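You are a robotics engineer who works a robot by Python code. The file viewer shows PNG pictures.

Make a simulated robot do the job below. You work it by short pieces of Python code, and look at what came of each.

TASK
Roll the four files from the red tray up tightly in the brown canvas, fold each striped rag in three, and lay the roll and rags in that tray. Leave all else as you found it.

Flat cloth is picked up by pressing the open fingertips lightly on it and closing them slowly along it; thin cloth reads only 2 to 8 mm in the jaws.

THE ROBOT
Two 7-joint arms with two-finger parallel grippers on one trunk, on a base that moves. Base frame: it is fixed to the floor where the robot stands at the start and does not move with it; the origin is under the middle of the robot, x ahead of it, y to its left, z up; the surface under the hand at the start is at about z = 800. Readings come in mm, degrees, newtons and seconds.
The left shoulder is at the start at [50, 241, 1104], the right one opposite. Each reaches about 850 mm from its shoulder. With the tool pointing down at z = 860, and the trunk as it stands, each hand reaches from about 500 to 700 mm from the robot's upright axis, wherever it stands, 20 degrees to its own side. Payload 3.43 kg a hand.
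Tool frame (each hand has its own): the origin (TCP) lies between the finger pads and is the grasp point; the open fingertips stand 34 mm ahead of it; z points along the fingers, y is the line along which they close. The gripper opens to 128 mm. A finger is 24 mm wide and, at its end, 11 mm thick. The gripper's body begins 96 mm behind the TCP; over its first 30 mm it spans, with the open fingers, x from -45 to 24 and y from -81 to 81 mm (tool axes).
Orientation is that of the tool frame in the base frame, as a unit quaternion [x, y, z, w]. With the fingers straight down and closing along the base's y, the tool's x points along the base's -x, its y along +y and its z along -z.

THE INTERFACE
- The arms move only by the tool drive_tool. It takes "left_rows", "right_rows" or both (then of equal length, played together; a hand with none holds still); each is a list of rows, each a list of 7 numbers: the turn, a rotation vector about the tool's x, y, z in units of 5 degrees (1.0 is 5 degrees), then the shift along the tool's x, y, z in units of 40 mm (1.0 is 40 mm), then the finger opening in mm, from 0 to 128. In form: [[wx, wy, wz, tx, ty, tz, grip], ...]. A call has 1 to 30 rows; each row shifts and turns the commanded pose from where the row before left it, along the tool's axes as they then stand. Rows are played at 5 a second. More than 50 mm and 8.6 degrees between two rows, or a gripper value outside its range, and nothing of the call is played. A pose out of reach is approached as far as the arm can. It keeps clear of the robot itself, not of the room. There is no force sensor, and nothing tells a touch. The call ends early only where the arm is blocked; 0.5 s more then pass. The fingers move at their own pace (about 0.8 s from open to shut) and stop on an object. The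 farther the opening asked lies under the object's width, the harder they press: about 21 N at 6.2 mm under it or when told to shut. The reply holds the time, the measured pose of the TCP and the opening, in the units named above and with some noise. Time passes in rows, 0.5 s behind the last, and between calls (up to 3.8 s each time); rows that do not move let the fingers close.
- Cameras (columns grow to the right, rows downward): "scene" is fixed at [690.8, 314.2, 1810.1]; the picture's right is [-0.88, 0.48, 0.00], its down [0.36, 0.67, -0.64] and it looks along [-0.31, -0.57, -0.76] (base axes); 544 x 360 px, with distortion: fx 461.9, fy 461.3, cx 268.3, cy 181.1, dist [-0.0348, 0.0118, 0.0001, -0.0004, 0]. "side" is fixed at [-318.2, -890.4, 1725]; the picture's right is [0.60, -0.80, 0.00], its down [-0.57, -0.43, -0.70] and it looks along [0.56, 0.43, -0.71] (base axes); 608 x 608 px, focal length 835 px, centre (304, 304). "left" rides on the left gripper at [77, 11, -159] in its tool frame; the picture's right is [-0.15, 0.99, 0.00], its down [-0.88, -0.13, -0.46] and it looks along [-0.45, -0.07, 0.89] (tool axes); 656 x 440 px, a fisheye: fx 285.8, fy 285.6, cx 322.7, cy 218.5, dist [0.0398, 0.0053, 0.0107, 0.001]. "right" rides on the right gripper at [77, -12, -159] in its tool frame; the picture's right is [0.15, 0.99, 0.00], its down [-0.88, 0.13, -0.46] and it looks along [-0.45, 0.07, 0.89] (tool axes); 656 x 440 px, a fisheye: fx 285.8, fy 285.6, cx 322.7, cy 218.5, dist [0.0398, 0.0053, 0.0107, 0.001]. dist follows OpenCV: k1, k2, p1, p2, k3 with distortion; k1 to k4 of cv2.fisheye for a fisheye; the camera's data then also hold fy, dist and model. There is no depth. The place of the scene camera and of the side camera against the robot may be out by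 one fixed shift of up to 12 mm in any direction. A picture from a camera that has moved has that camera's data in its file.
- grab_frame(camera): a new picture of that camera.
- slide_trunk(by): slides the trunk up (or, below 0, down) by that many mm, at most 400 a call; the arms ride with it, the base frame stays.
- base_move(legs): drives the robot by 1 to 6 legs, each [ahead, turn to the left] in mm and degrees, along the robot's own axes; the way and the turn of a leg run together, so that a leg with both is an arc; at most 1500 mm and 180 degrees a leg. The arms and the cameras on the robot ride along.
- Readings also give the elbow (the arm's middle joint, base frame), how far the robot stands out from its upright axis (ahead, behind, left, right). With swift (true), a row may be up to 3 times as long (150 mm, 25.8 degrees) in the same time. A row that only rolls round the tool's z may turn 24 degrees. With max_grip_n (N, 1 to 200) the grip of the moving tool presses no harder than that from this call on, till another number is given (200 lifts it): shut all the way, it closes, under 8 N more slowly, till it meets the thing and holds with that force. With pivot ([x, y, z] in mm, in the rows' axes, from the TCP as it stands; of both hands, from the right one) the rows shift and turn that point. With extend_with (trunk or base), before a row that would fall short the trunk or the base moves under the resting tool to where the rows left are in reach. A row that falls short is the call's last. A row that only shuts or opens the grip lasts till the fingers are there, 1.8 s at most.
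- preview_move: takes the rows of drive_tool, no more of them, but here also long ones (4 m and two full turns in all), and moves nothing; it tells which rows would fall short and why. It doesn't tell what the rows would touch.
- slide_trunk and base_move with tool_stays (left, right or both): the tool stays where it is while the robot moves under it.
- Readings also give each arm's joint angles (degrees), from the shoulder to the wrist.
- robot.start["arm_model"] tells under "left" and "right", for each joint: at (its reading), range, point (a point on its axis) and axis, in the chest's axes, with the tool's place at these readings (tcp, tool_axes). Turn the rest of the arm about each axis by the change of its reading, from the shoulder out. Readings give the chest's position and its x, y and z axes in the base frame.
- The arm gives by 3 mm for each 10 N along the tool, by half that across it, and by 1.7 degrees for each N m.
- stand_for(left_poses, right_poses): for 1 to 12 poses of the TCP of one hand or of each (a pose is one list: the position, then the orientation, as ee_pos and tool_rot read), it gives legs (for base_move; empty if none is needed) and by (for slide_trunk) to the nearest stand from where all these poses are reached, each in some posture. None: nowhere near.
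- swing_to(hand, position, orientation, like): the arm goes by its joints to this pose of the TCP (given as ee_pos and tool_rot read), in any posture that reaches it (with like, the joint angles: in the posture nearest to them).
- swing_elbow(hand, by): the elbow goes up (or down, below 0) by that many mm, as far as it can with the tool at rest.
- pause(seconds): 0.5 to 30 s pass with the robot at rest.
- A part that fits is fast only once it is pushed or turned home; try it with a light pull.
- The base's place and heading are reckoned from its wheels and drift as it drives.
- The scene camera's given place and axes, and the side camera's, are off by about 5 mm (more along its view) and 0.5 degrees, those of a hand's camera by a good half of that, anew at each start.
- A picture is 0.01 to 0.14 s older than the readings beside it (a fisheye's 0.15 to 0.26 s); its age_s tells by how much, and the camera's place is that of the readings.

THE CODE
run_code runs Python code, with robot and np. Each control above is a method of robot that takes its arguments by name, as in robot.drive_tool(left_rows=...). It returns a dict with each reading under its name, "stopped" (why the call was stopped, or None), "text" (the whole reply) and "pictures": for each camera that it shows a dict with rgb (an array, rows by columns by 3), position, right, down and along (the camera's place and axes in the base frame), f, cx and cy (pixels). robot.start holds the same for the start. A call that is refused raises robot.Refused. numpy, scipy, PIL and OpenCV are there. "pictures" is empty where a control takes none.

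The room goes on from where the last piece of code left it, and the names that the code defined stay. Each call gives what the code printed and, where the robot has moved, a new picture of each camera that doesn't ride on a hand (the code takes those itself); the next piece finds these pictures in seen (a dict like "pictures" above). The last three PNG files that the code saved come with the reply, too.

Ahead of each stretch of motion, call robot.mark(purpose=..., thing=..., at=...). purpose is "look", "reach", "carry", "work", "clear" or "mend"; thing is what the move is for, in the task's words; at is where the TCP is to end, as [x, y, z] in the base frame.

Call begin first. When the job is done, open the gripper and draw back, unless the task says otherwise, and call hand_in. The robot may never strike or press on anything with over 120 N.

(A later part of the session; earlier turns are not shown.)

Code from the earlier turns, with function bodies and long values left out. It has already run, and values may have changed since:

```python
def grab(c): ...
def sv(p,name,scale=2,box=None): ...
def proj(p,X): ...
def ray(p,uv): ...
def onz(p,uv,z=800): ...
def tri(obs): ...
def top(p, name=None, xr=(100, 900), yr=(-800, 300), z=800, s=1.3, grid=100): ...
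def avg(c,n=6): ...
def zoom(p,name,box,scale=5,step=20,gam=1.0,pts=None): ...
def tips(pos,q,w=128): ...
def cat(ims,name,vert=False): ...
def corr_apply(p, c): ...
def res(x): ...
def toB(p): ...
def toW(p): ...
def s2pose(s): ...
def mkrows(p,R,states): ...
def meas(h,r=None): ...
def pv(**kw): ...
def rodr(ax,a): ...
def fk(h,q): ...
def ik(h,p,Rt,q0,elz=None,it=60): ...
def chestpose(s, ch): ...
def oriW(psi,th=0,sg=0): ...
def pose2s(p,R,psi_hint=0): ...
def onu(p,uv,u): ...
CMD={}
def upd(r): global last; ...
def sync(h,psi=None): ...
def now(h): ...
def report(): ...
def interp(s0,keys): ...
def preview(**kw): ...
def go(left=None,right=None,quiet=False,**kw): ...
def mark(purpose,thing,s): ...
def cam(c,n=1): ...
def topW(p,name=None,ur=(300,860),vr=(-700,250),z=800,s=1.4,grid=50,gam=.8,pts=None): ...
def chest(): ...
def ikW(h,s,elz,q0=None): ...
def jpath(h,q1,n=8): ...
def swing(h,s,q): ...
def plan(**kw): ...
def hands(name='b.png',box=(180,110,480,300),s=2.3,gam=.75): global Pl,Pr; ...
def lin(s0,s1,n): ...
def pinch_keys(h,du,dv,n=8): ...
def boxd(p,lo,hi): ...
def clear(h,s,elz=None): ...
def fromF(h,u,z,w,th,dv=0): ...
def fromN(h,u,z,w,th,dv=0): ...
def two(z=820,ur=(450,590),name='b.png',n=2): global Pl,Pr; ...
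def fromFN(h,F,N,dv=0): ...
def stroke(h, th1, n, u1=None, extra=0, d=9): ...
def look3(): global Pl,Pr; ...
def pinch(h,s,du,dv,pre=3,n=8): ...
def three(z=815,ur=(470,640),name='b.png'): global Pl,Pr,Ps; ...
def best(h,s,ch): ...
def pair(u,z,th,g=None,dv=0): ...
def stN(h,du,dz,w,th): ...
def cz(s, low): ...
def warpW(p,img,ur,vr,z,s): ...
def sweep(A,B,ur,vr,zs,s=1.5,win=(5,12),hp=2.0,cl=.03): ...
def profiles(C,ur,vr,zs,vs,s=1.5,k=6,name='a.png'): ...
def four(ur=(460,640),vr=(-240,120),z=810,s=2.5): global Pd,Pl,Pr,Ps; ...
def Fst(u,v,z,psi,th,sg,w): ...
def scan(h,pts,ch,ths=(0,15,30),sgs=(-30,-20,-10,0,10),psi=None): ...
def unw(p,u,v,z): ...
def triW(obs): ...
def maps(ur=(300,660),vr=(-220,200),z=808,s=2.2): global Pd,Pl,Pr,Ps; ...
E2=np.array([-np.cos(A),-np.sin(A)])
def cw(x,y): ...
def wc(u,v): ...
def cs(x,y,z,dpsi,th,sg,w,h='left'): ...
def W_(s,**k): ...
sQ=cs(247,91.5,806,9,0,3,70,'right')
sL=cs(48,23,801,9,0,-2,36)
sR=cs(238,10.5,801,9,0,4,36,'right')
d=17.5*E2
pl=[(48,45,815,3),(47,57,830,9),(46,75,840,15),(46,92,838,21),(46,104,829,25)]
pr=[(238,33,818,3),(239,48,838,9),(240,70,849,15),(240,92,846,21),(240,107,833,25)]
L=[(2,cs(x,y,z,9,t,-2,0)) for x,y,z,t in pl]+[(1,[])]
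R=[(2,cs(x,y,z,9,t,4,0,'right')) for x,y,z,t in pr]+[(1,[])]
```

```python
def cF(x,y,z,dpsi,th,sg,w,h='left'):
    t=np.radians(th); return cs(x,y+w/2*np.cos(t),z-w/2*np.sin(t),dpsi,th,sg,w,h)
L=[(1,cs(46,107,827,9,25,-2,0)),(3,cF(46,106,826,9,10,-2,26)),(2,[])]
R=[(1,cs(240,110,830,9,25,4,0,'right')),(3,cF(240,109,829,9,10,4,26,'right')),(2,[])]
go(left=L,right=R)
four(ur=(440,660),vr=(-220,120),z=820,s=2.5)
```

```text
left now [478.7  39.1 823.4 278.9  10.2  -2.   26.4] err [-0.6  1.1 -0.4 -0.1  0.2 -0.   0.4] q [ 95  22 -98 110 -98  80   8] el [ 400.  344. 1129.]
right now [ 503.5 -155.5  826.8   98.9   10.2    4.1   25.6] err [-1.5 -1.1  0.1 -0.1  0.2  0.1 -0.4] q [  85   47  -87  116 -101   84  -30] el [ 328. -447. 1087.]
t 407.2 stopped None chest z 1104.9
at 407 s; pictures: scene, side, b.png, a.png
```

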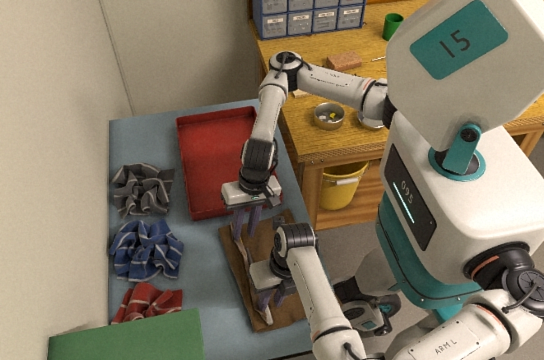

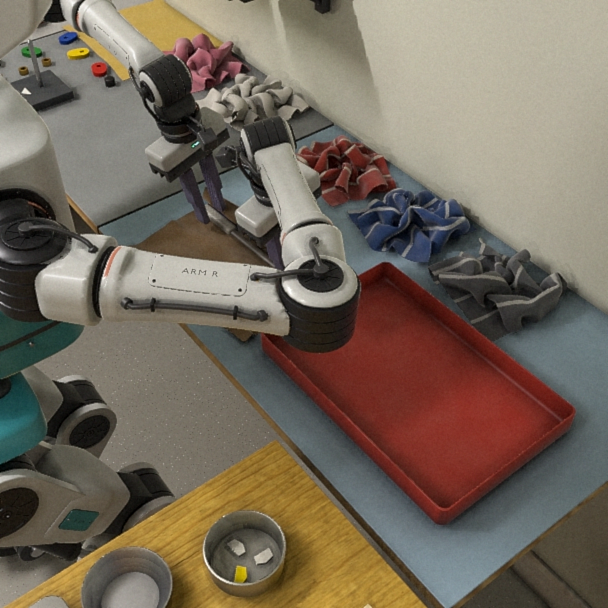

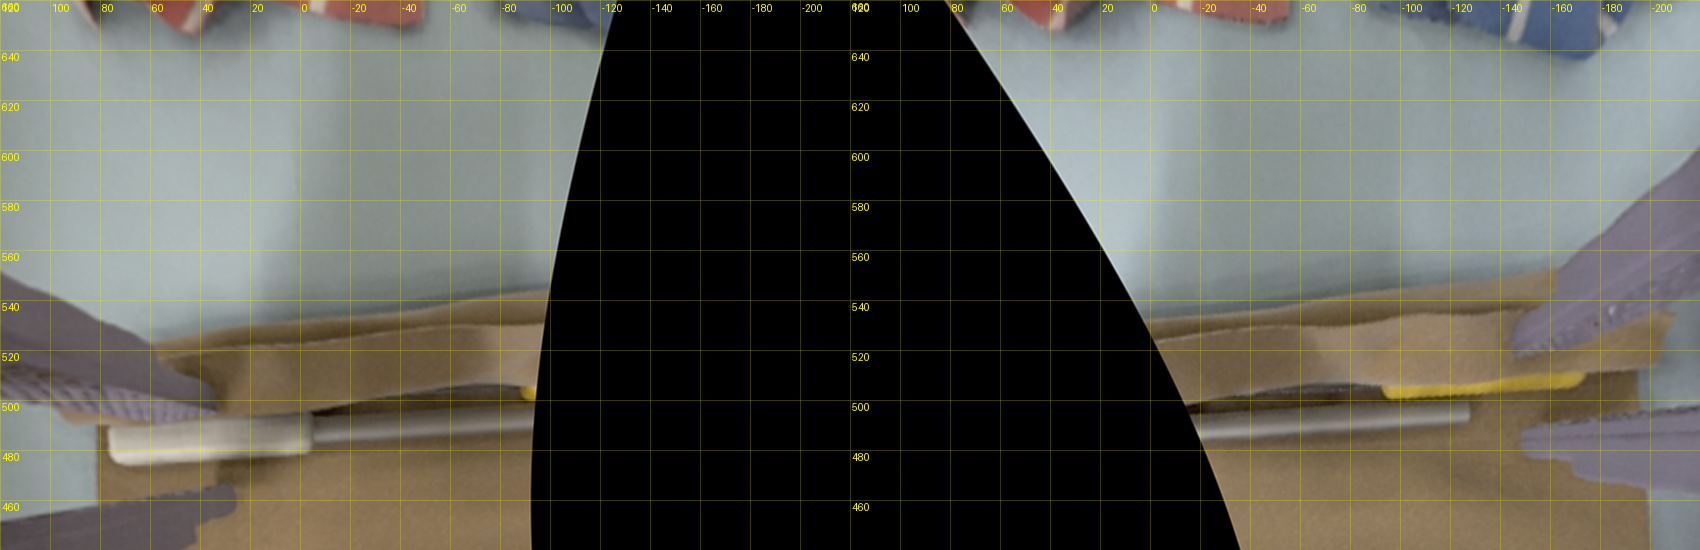

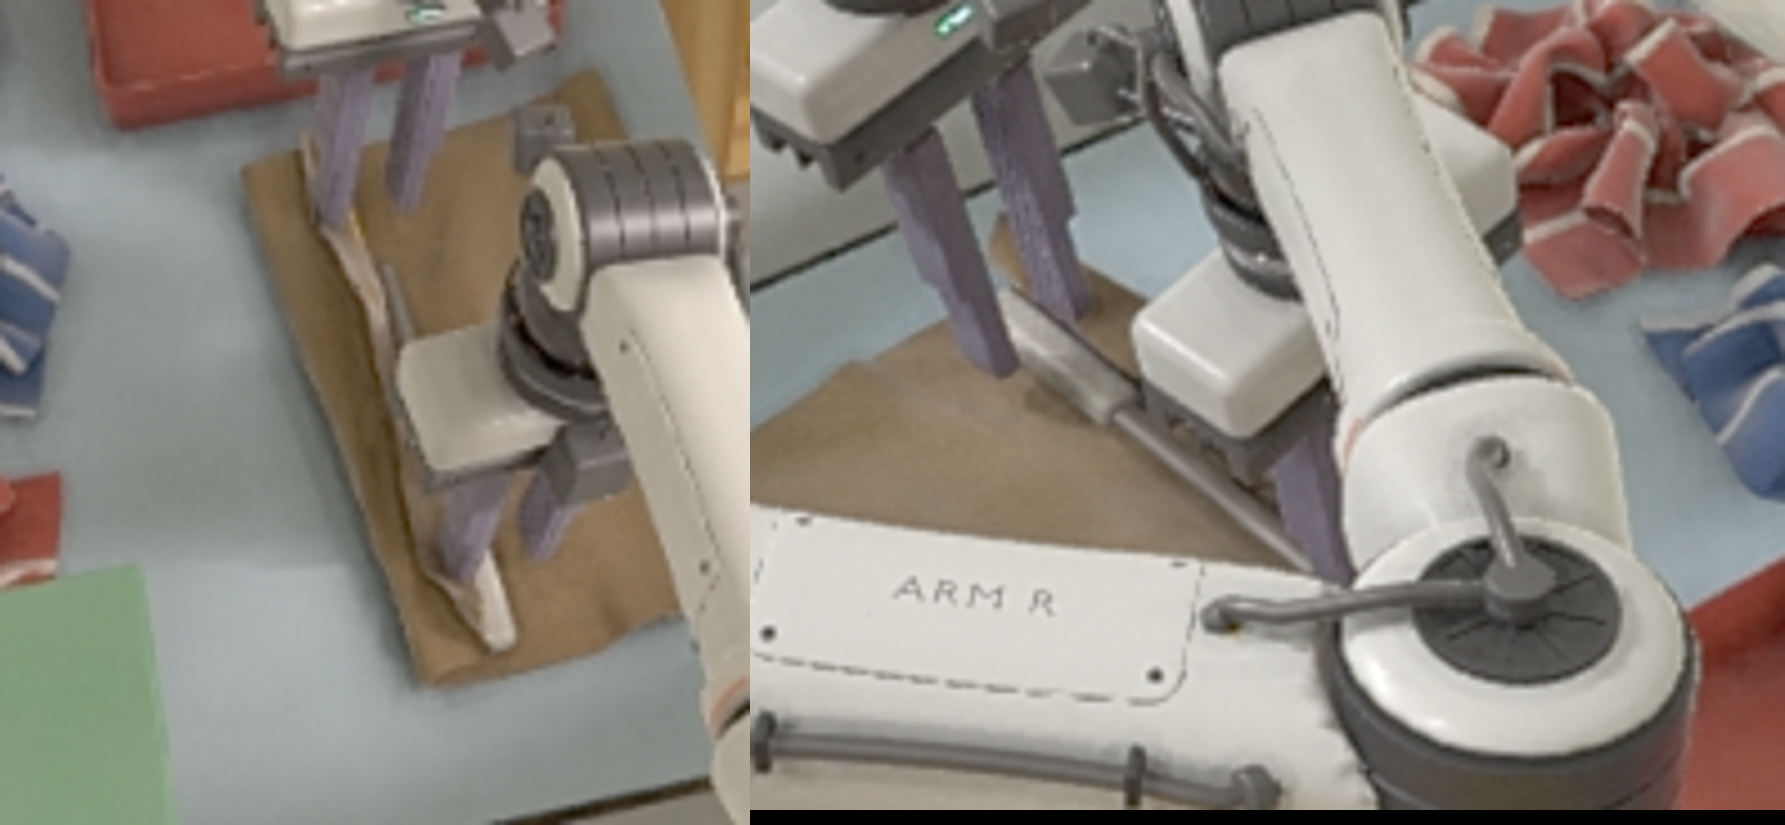

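```python
pl=[(1,44,112,842,8,30),(1,44,102,854,5,36),(1,43,84,850,2,42),(2,42,80,827,0,44),(2,42,104,825,0,44),(2,42,126,821,0,40),(1,42,136,813,0,36),(1,42,138,806,0,32),(2,42,138,806,0,32)]
pr=[(1,240,115,845,8,30),(1,240,104,857,5,36),(1,240,86,853,2,42),(2,240,82,830,0,44),(2,240,104,828,0,44),(2,240,124,823,0,40),(1,240,133,815,0,36),(1,240,135,807,0,32),(2,240,135,807,0,32)]
L=[(n,cF(x,y,z,9,t,-2,w)) for n,x,y,z,t,w in pl]
R=[(n,cF(x,y,z,9,t,4,w,'right')) for n,x,y,z,t,w in pr]
preview(left=L,right=R)
mark('work','brown canvas, wipe the hem down',L[-1][1])
go(left=L,right=R)
four(ur=(400,620),vr=(-220,120),z=815,s=2.5)
```

```text
13 rows: ['every row is in reach']
left now [443.9  37.9 805.6 278.9   0.2  -1.8  31.8] err [-0.   1.2 -0.4 -0.1  0.2  0.2 -0.2] q [ 93  21 -99 107 -90  80   5] el [ 402.  341. 1118.]
right now [ 474.8 -159.4  807.    98.9   -0.1    4.1   31.6] err [-1.4 -0.8 -0.  -0.1 -0.1  0.1 -0.4] q [ 83  46 -87 112 -94  86 -34] el [ 331. -443. 1078.]
t 409.9 stopped None chest z 1105.8
at 410 s; pictures: scene, side, b.png, a.png
```

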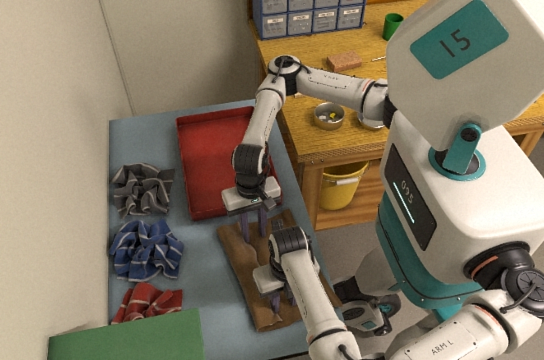

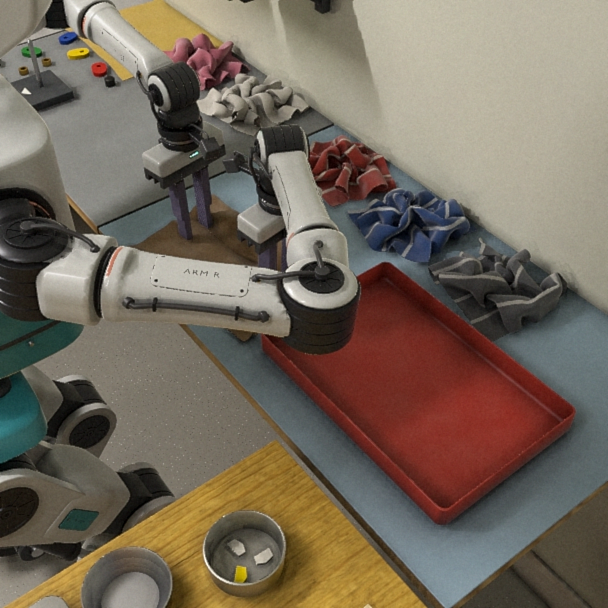

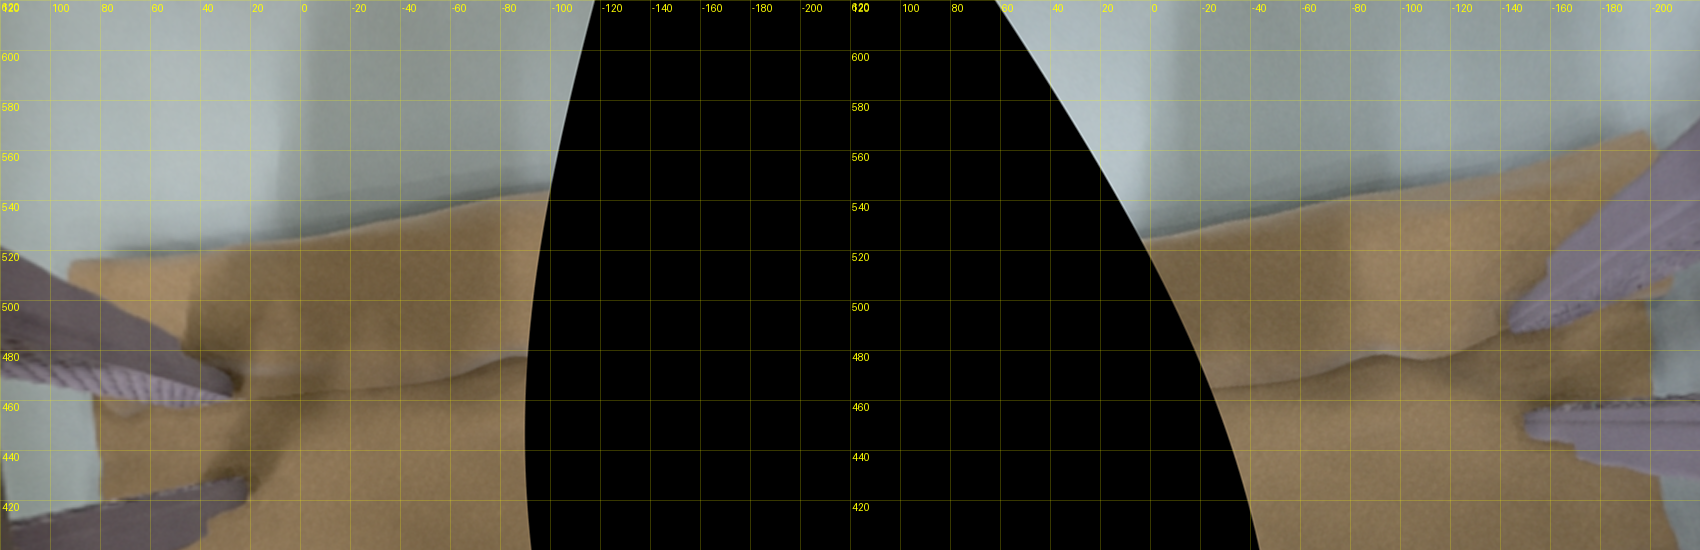

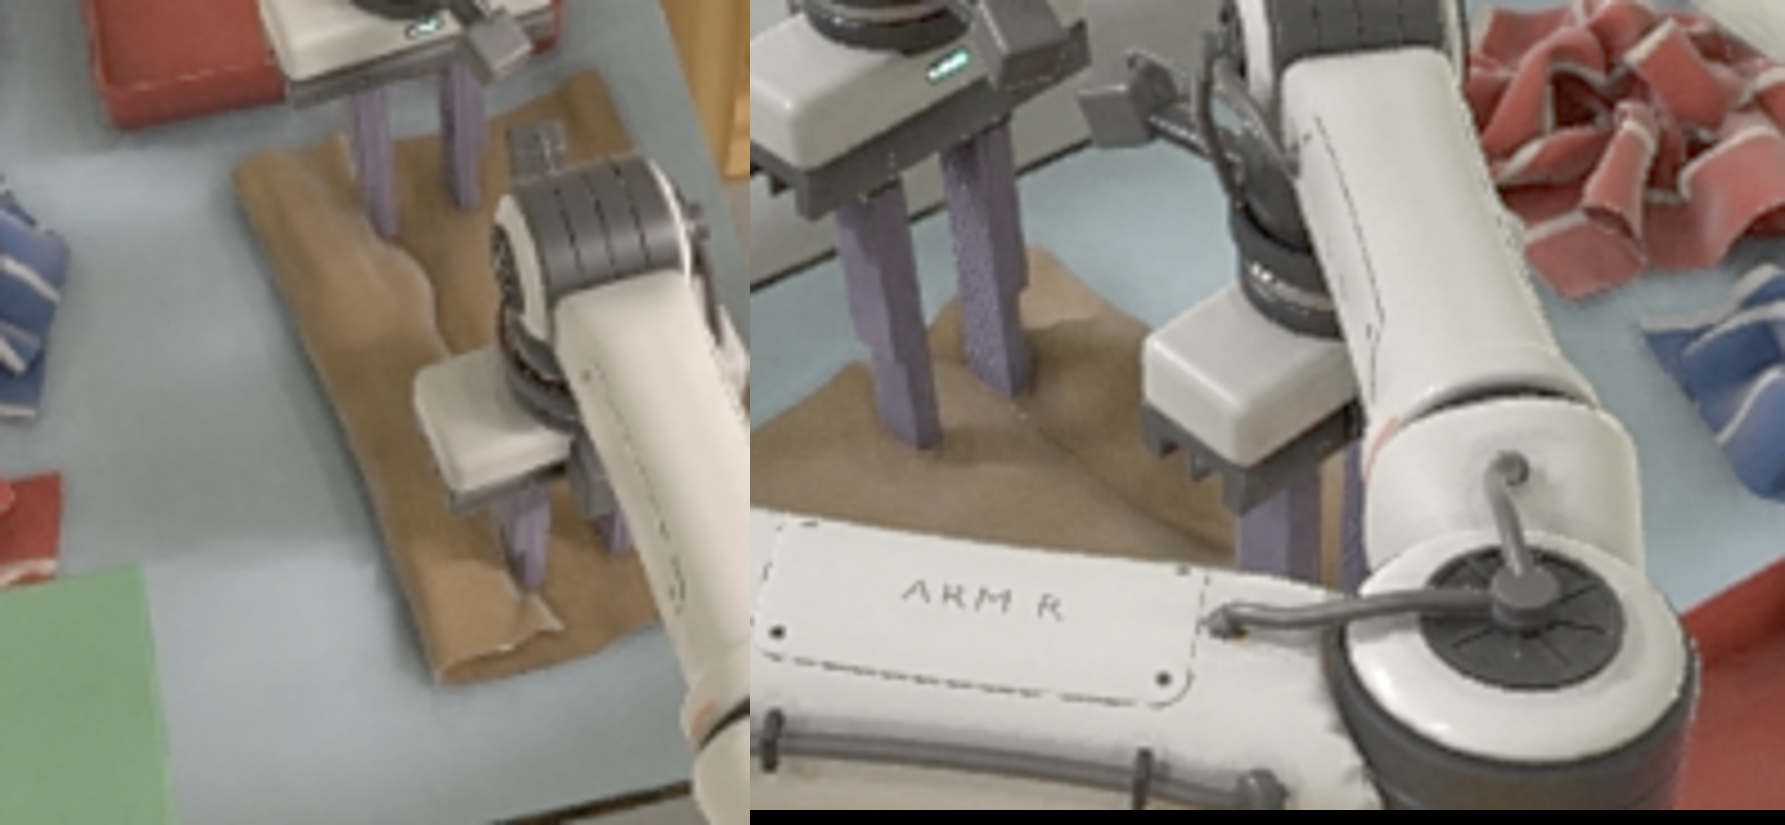

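```python
sL=cs(48,254,826,9,0,-2,36); sR=cs(238,252,826,9,0,4,36,'right'); print(sL,sR)
L=[(2,W_(CMD['left'],z=826,du=-12)),(4,sL),(1,[])]; R=[(2,W_(CMD['right'],z=826,du=-12)),(4,sR),(1,[])]
preview(left=L+[(2,W_(sL,z=800))],right=R+[(2,W_(sR,z=800))])
mark('reach','brown canvas, near hem',W_(sL,z=801))
go(left=L,right=R)
four(ur=(300,600),vr=(-240,120),z=803,s=2.4)
```

```text
[np.float64(345.8848224402944), np.float64(15.983648131706893), 826, 279, 0, -2, 36] [np.float64(375.94664228164424), np.float64(-171.63374708479807), 826, 99, 0, 4, 36]
9 rows: ['every row is in reach']
left now [345.5  17.1 825.5 278.9   0.2  -2.   35.8] err [-0.3  1.1 -0.5 -0.1  0.2 -0.  -0.2] q [ 95  17 -96 123 -89  82  25] el [ 407.  319. 1128.]
right now [ 374.9 -173.1  825.9   98.9    0.     4.1   35.6] err [-1.1 -1.4 -0.1 -0.1  0.   0.1 -0.4] q [ 85  56 -87 134 -92  87 -21] el [ 291. -480. 1089.]
t 411.8 stopped None chest z 1103.2
at 412 s; pictures: scene, side, b.png, a.png
```

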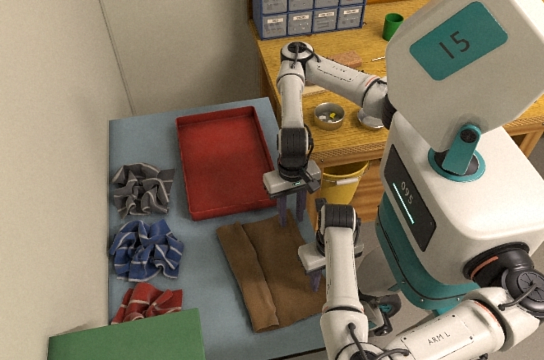

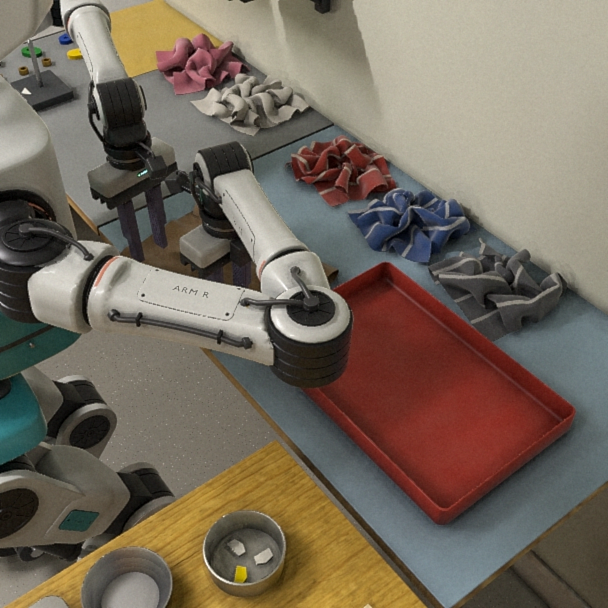

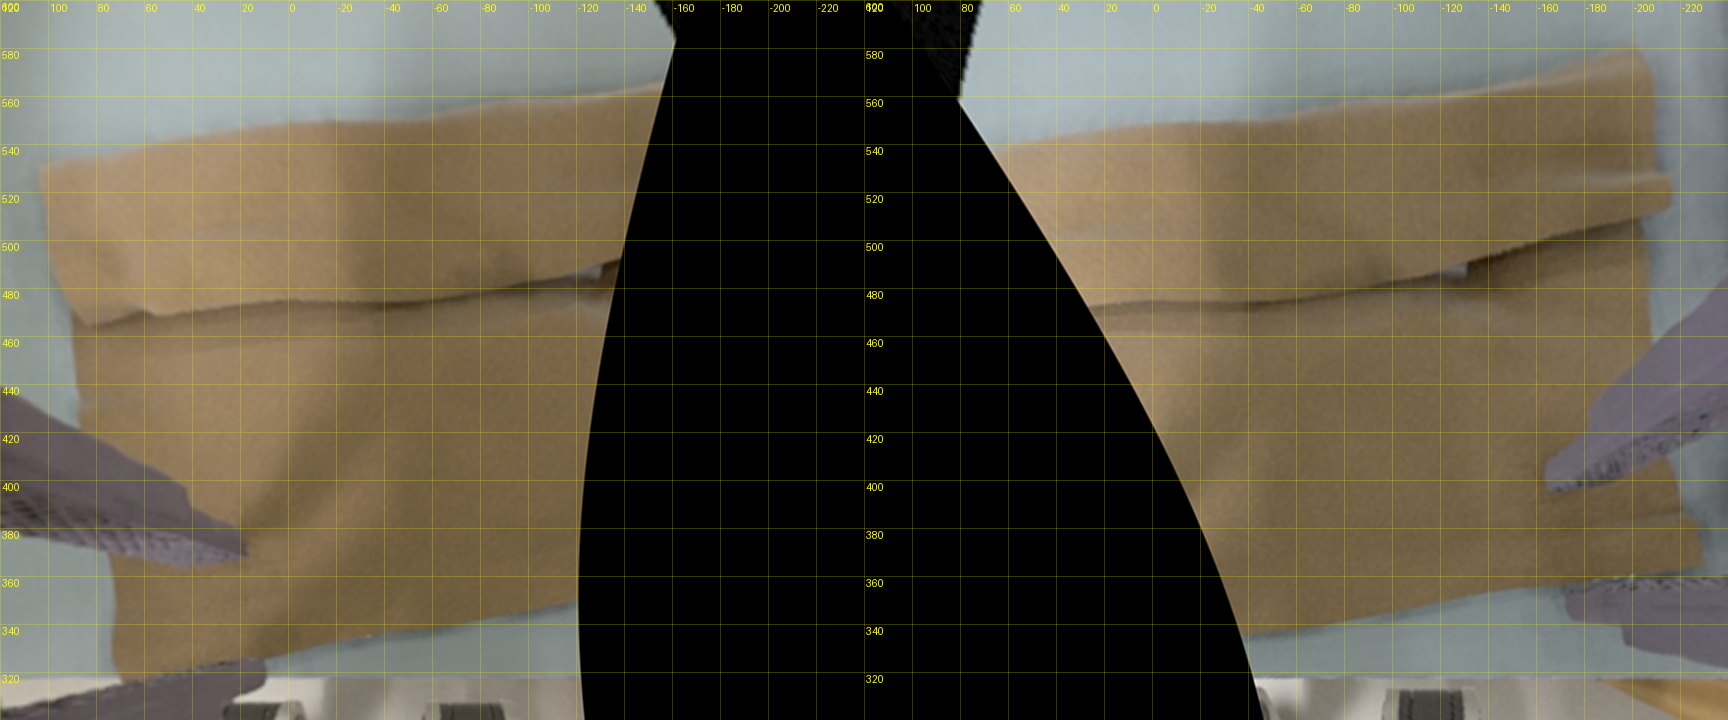

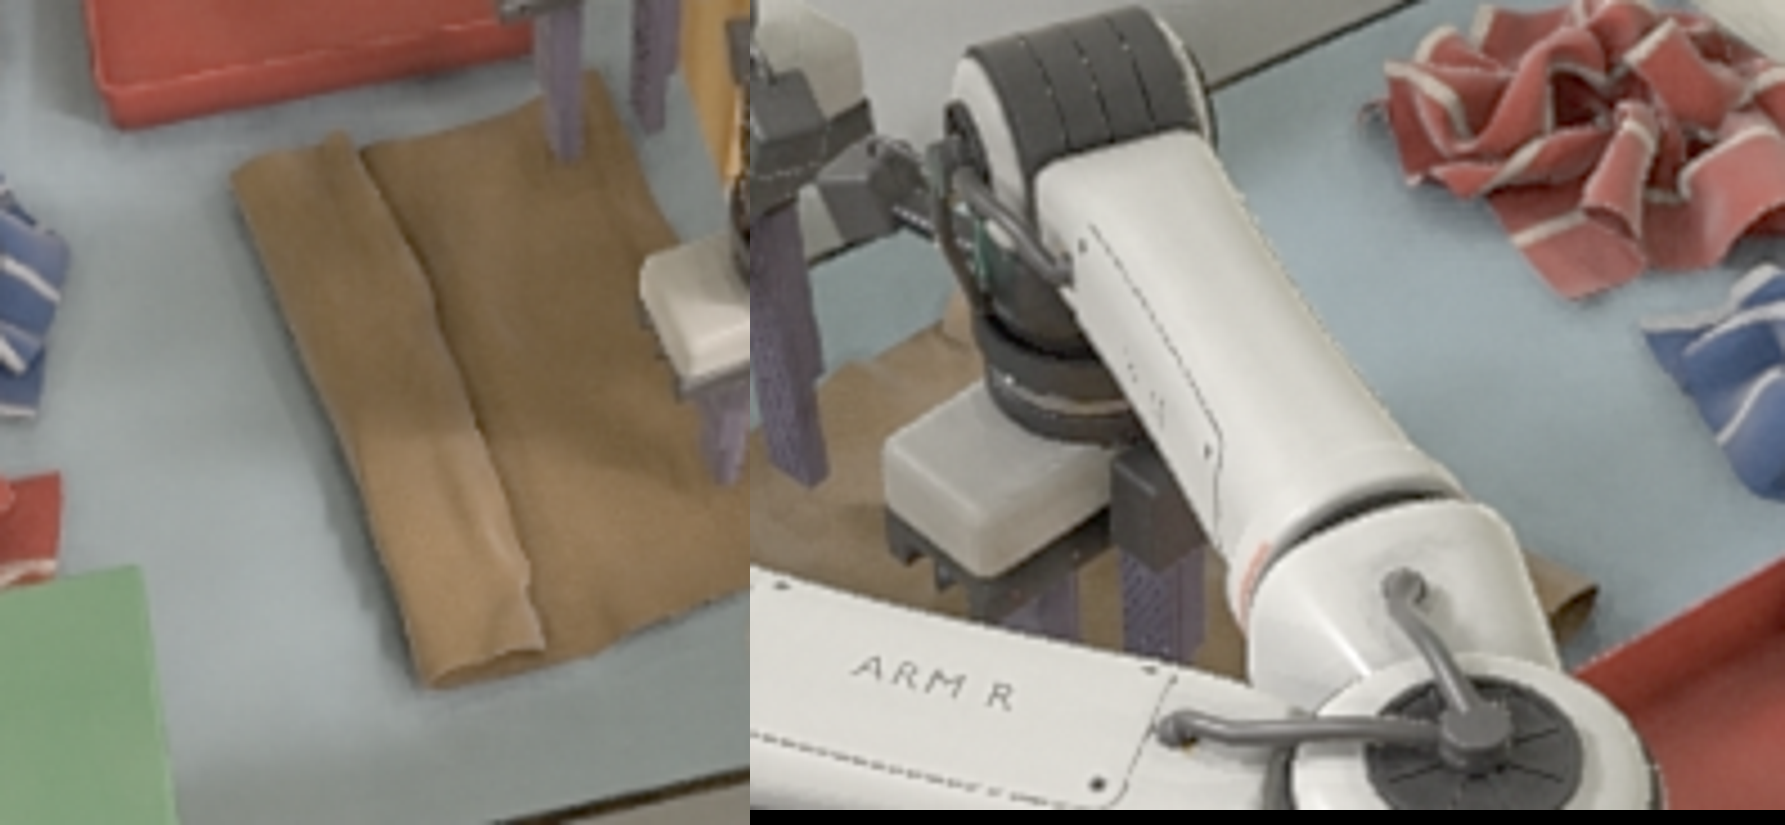

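```python
sL=[348.8,16,801,279,0,-2,36]; sR=[383.5,-171,801,99,0,4,36]
sL[2]=cz(sL,799.7); sR[2]=cz(sR,799.3)
d=-17.5*E2
go(left=pinch('left',sL,d[0],d[1],2,8),right=pinch('right',sR,d[0],d[1],2,8),max_grip_n=200)
print(wc(*CMD['left'][:2]),wc(*CMD['right'][:2]))
four(ur=(300,600),vr=(-240,120),z=806,s=2.4)
```

```text
left now [365.9  19.2 801.7 278.8  -0.1  -2.1   8.4] err [-0.2  0.6  1.5 -0.2 -0.1 -0.1  8.4] q [ 92  18 -98 119 -92  80  20] el [ 406.  325. 1113.]
right now [ 399.1 -169.3  802.2   98.9    0.1    3.8    2.8] err [-1.7 -0.9  1.7 -0.1  0.1 -0.2  2.8] q [ 82  54 -88 129 -95  86 -24] el [ 301. -471. 1077.]
t 415.0 stopped None chest z 1103.2
[ 48.415 233.614] [238.49  226.936]
at 415 s; pictures: scene, side, b.png, a.png
```

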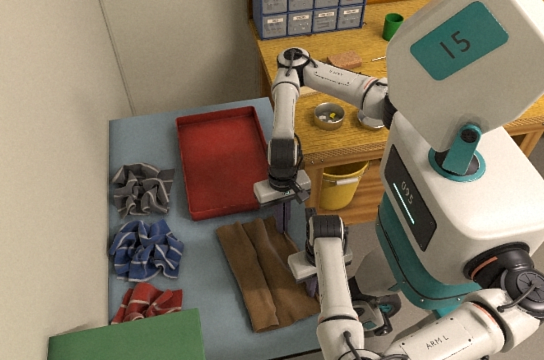

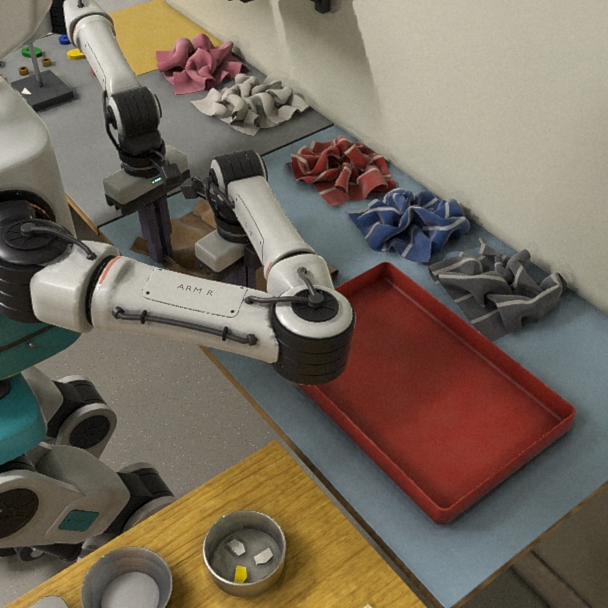

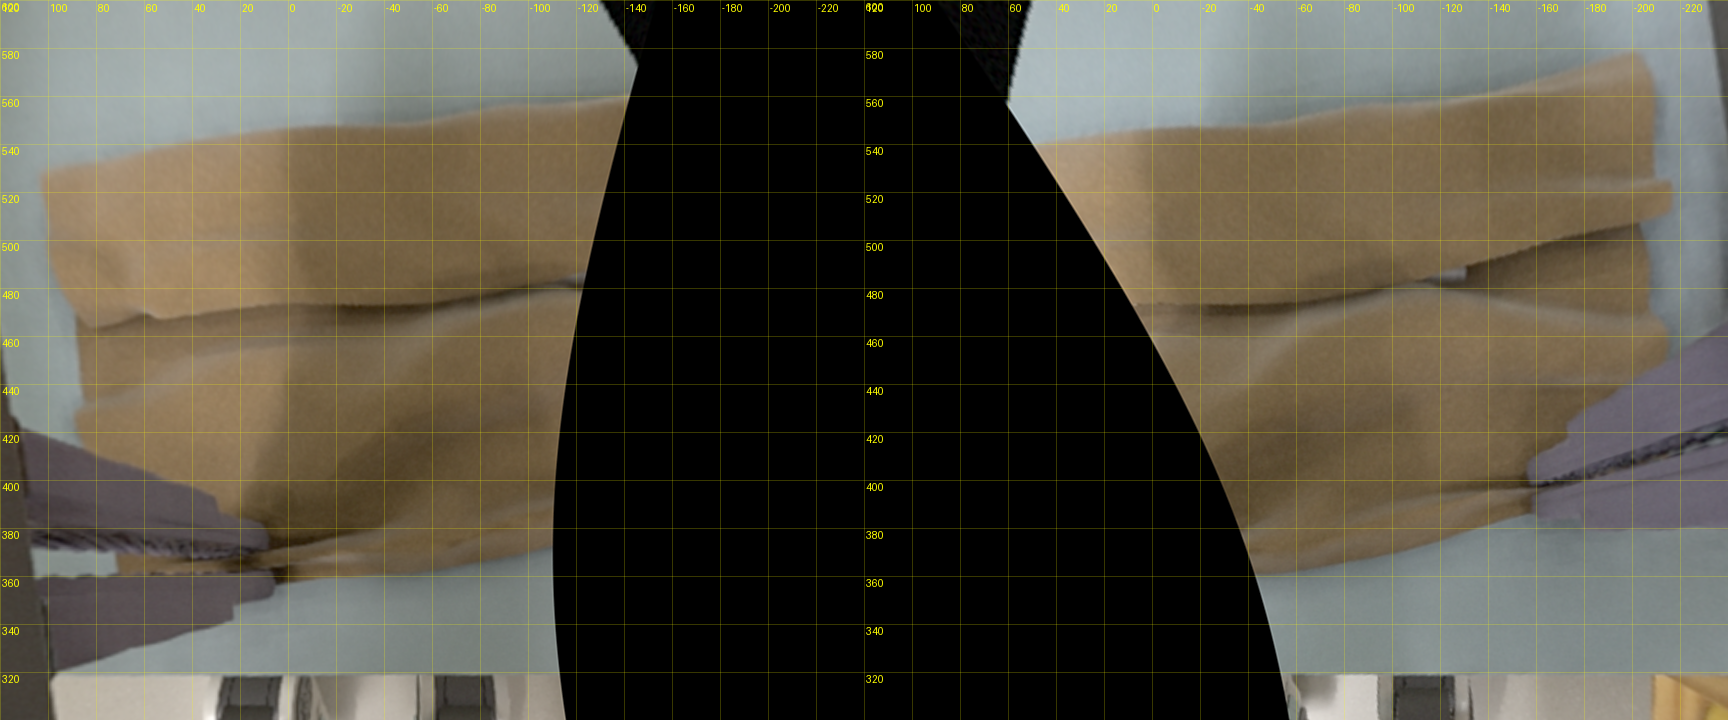

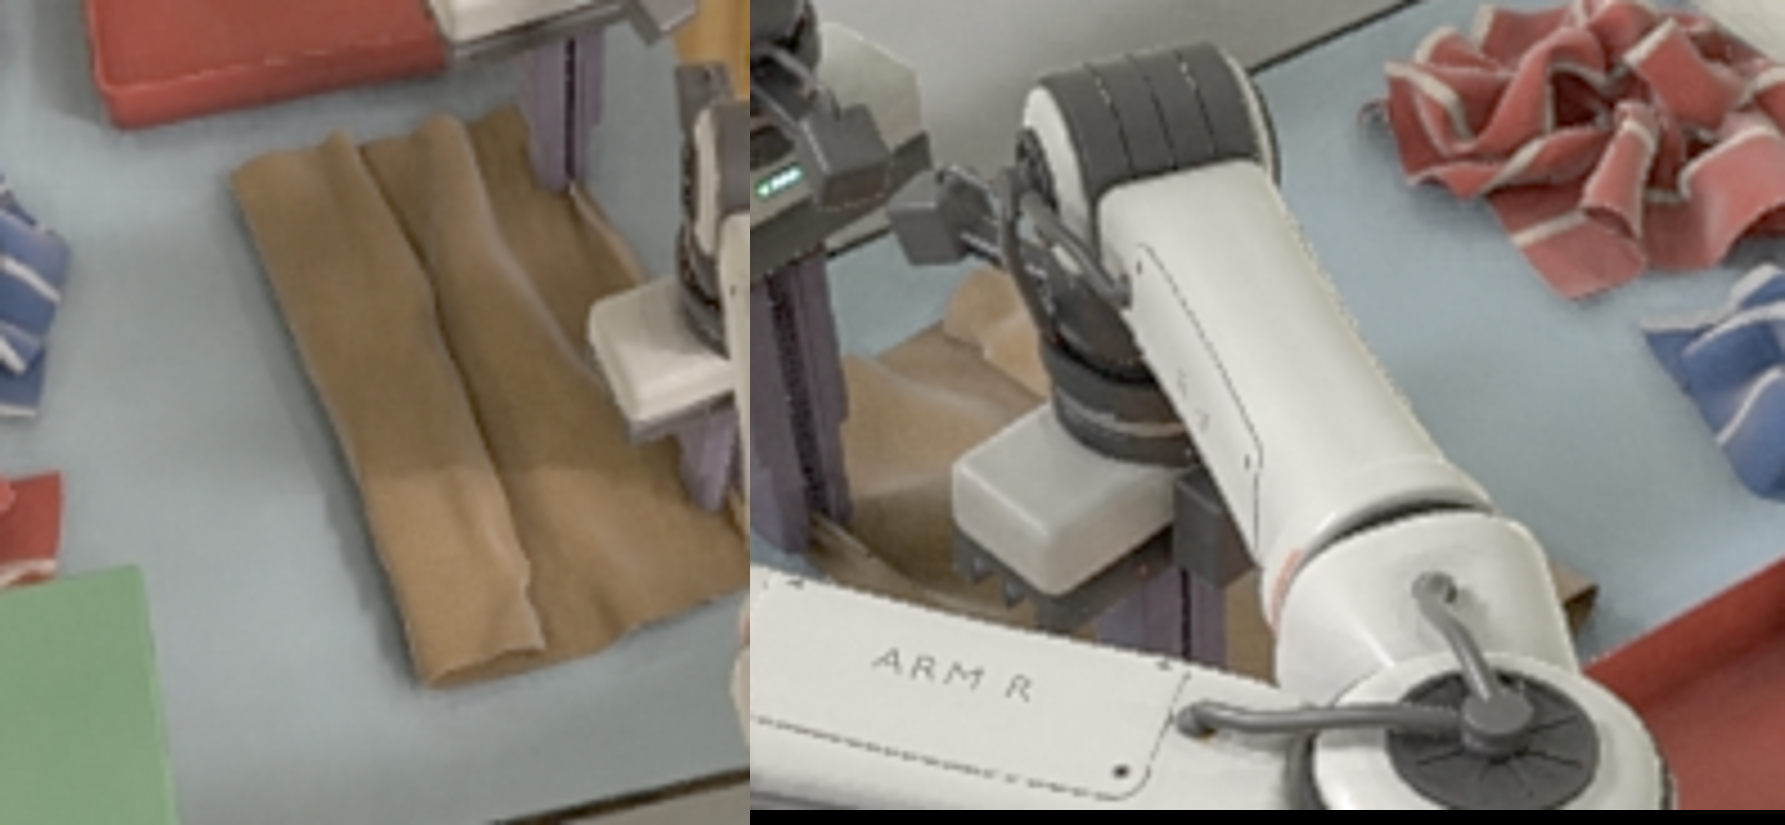

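```python
def arcs(h,x,c,R,ang,th=0):
    return cs(x,c[0]+R*np.cos(np.radians(ang)),c[1]+R*np.sin(np.radians(ang)),9,th,-2 if h=='left' else 4,0,h)
L=[(1,arcs('left',48,(122,802),111,6))]+[(2,arcs('left',47,(122,802),R,a)) for a,R in((22,111),(42,111),(62,112),(80,112))]+[(2,[])]
R=[(1,arcs('right',238.5,(118,802),109,6))]+[(2,arcs('right',239.5,(118,802),R,a)) for a,R in((22,112),(42,115),(62,117),(80,118))]+[(2,[])]
preview(left=L,right=R)
mark('work','brown canvas, near flap round the files',L[-2][1])
go(left=L,right=R)
four(ur=(400,620),vr=(-240,120),z=815,s=2.4)
```

```text
11 rows: ['every row is in reach']
left now [456.8  34.7 912.1 278.8  -0.2  -2.2   8. ] err [-0.3  1.1 -0.2 -0.2 -0.2 -0.2  8. ] q [102  20 -89 102 -78  90   1] el [ 396.  338. 1164.]
right now [ 486.9 -156.7  918.5   98.9   -0.     4.     2.8] err [-1.6 -0.4  0.3 -0.1 -0.  -0.   2.8] q [ 95  43 -80 107 -81  98 -34] el [ 342. -431. 1127.]
t 417.5 stopped None chest z 1104.3
at 418 s; pictures: scene, side, b.png, a.png
```

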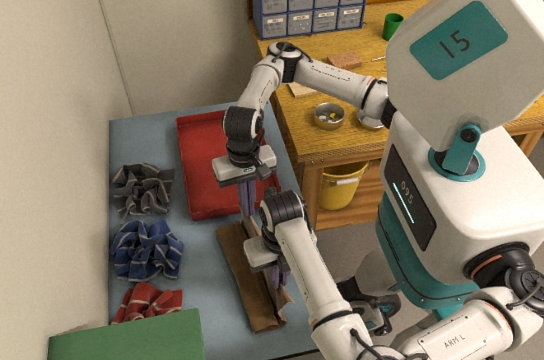

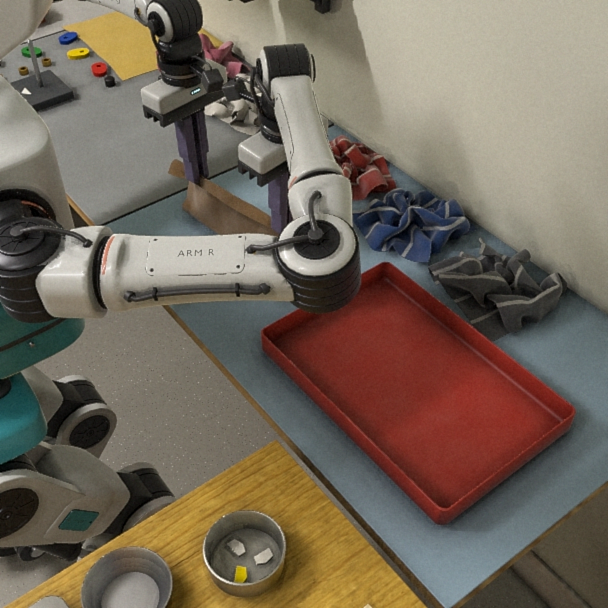

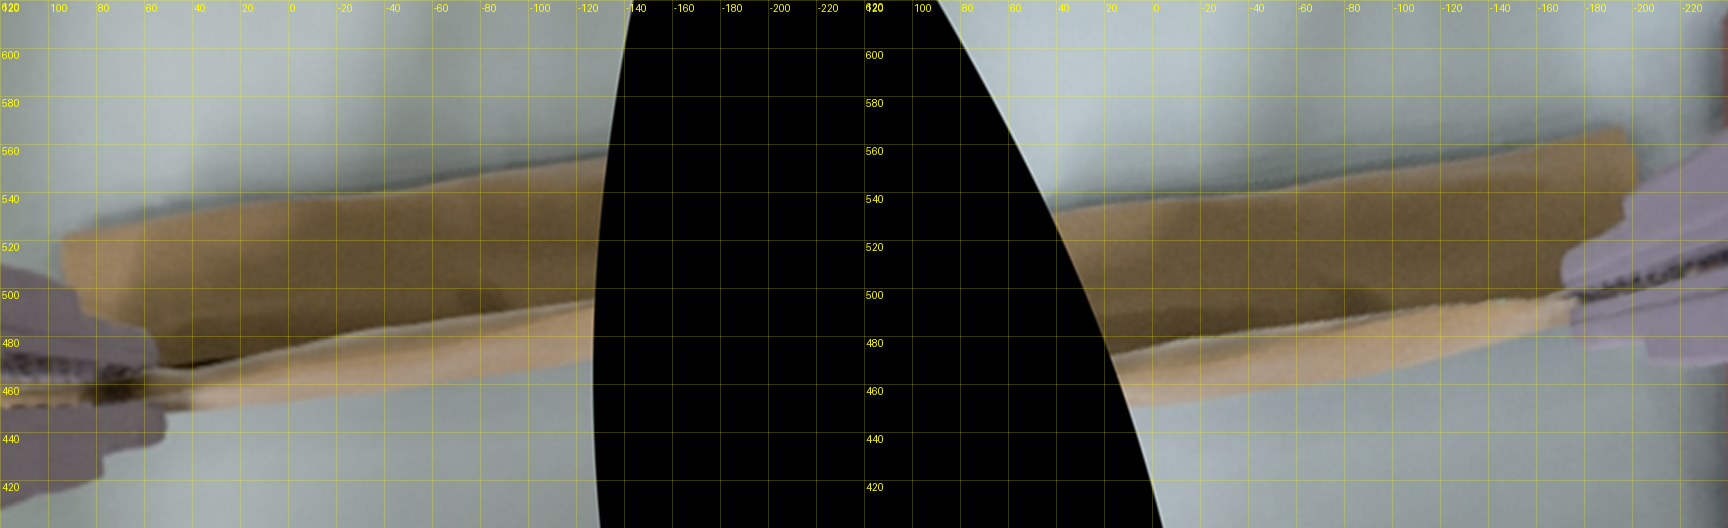

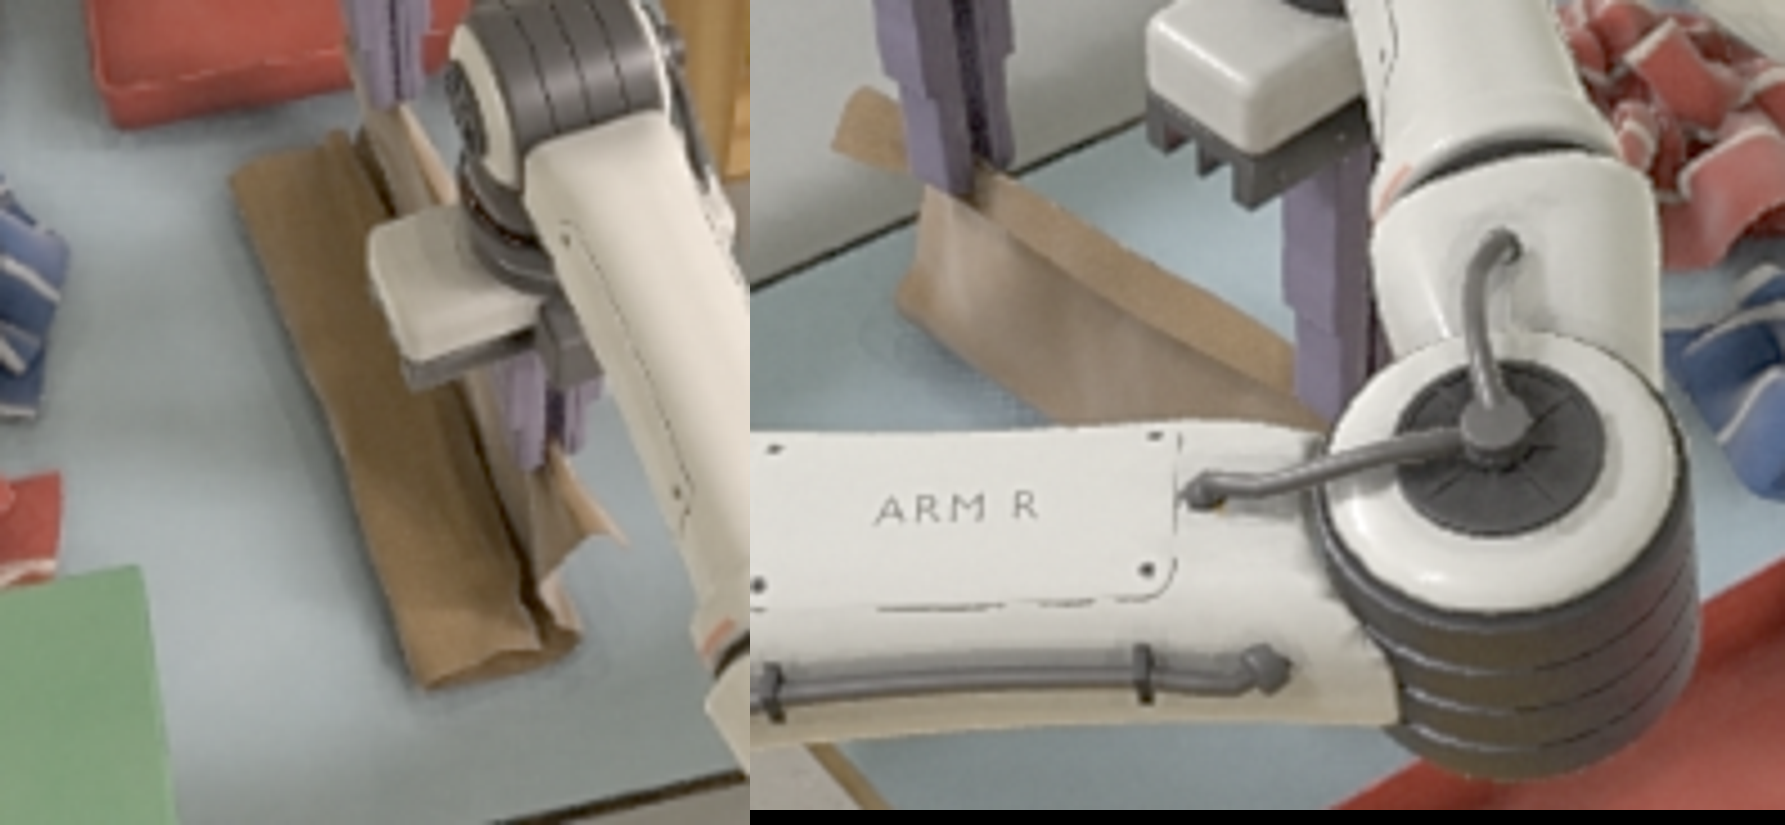

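```python
L=[(3,arcs('left',47,(122,802),123,93)),(2,[])]
R=[(3,arcs('right',239.5,(118,802),127,93)),(2,[])]
go(left=L,right=R)
four(ur=(400,620),vr=(-240,120),z=815,s=2.4)
```

```text
left now [482.7  38.5 924.  278.8  -0.2  -2.2   8. ] err [ 0.1  1.1 -0.8 -0.2 -0.2 -0.2  8. ] q [102  20 -88  96 -78  92  -4] el [ 397.  335. 1167.]
right now [ 514.  -152.8  929.2   98.9    0.1    4.     2.8] err [-1.2 -0.4  0.4 -0.1  0.1  0.   2.8] q [ 96  40 -80 100 -82  99 -38] el [ 353. -417. 1132.]
t 419.4 stopped None chest z 1104.3
at 420 s; pictures: scene, side, b.png, a.png
```

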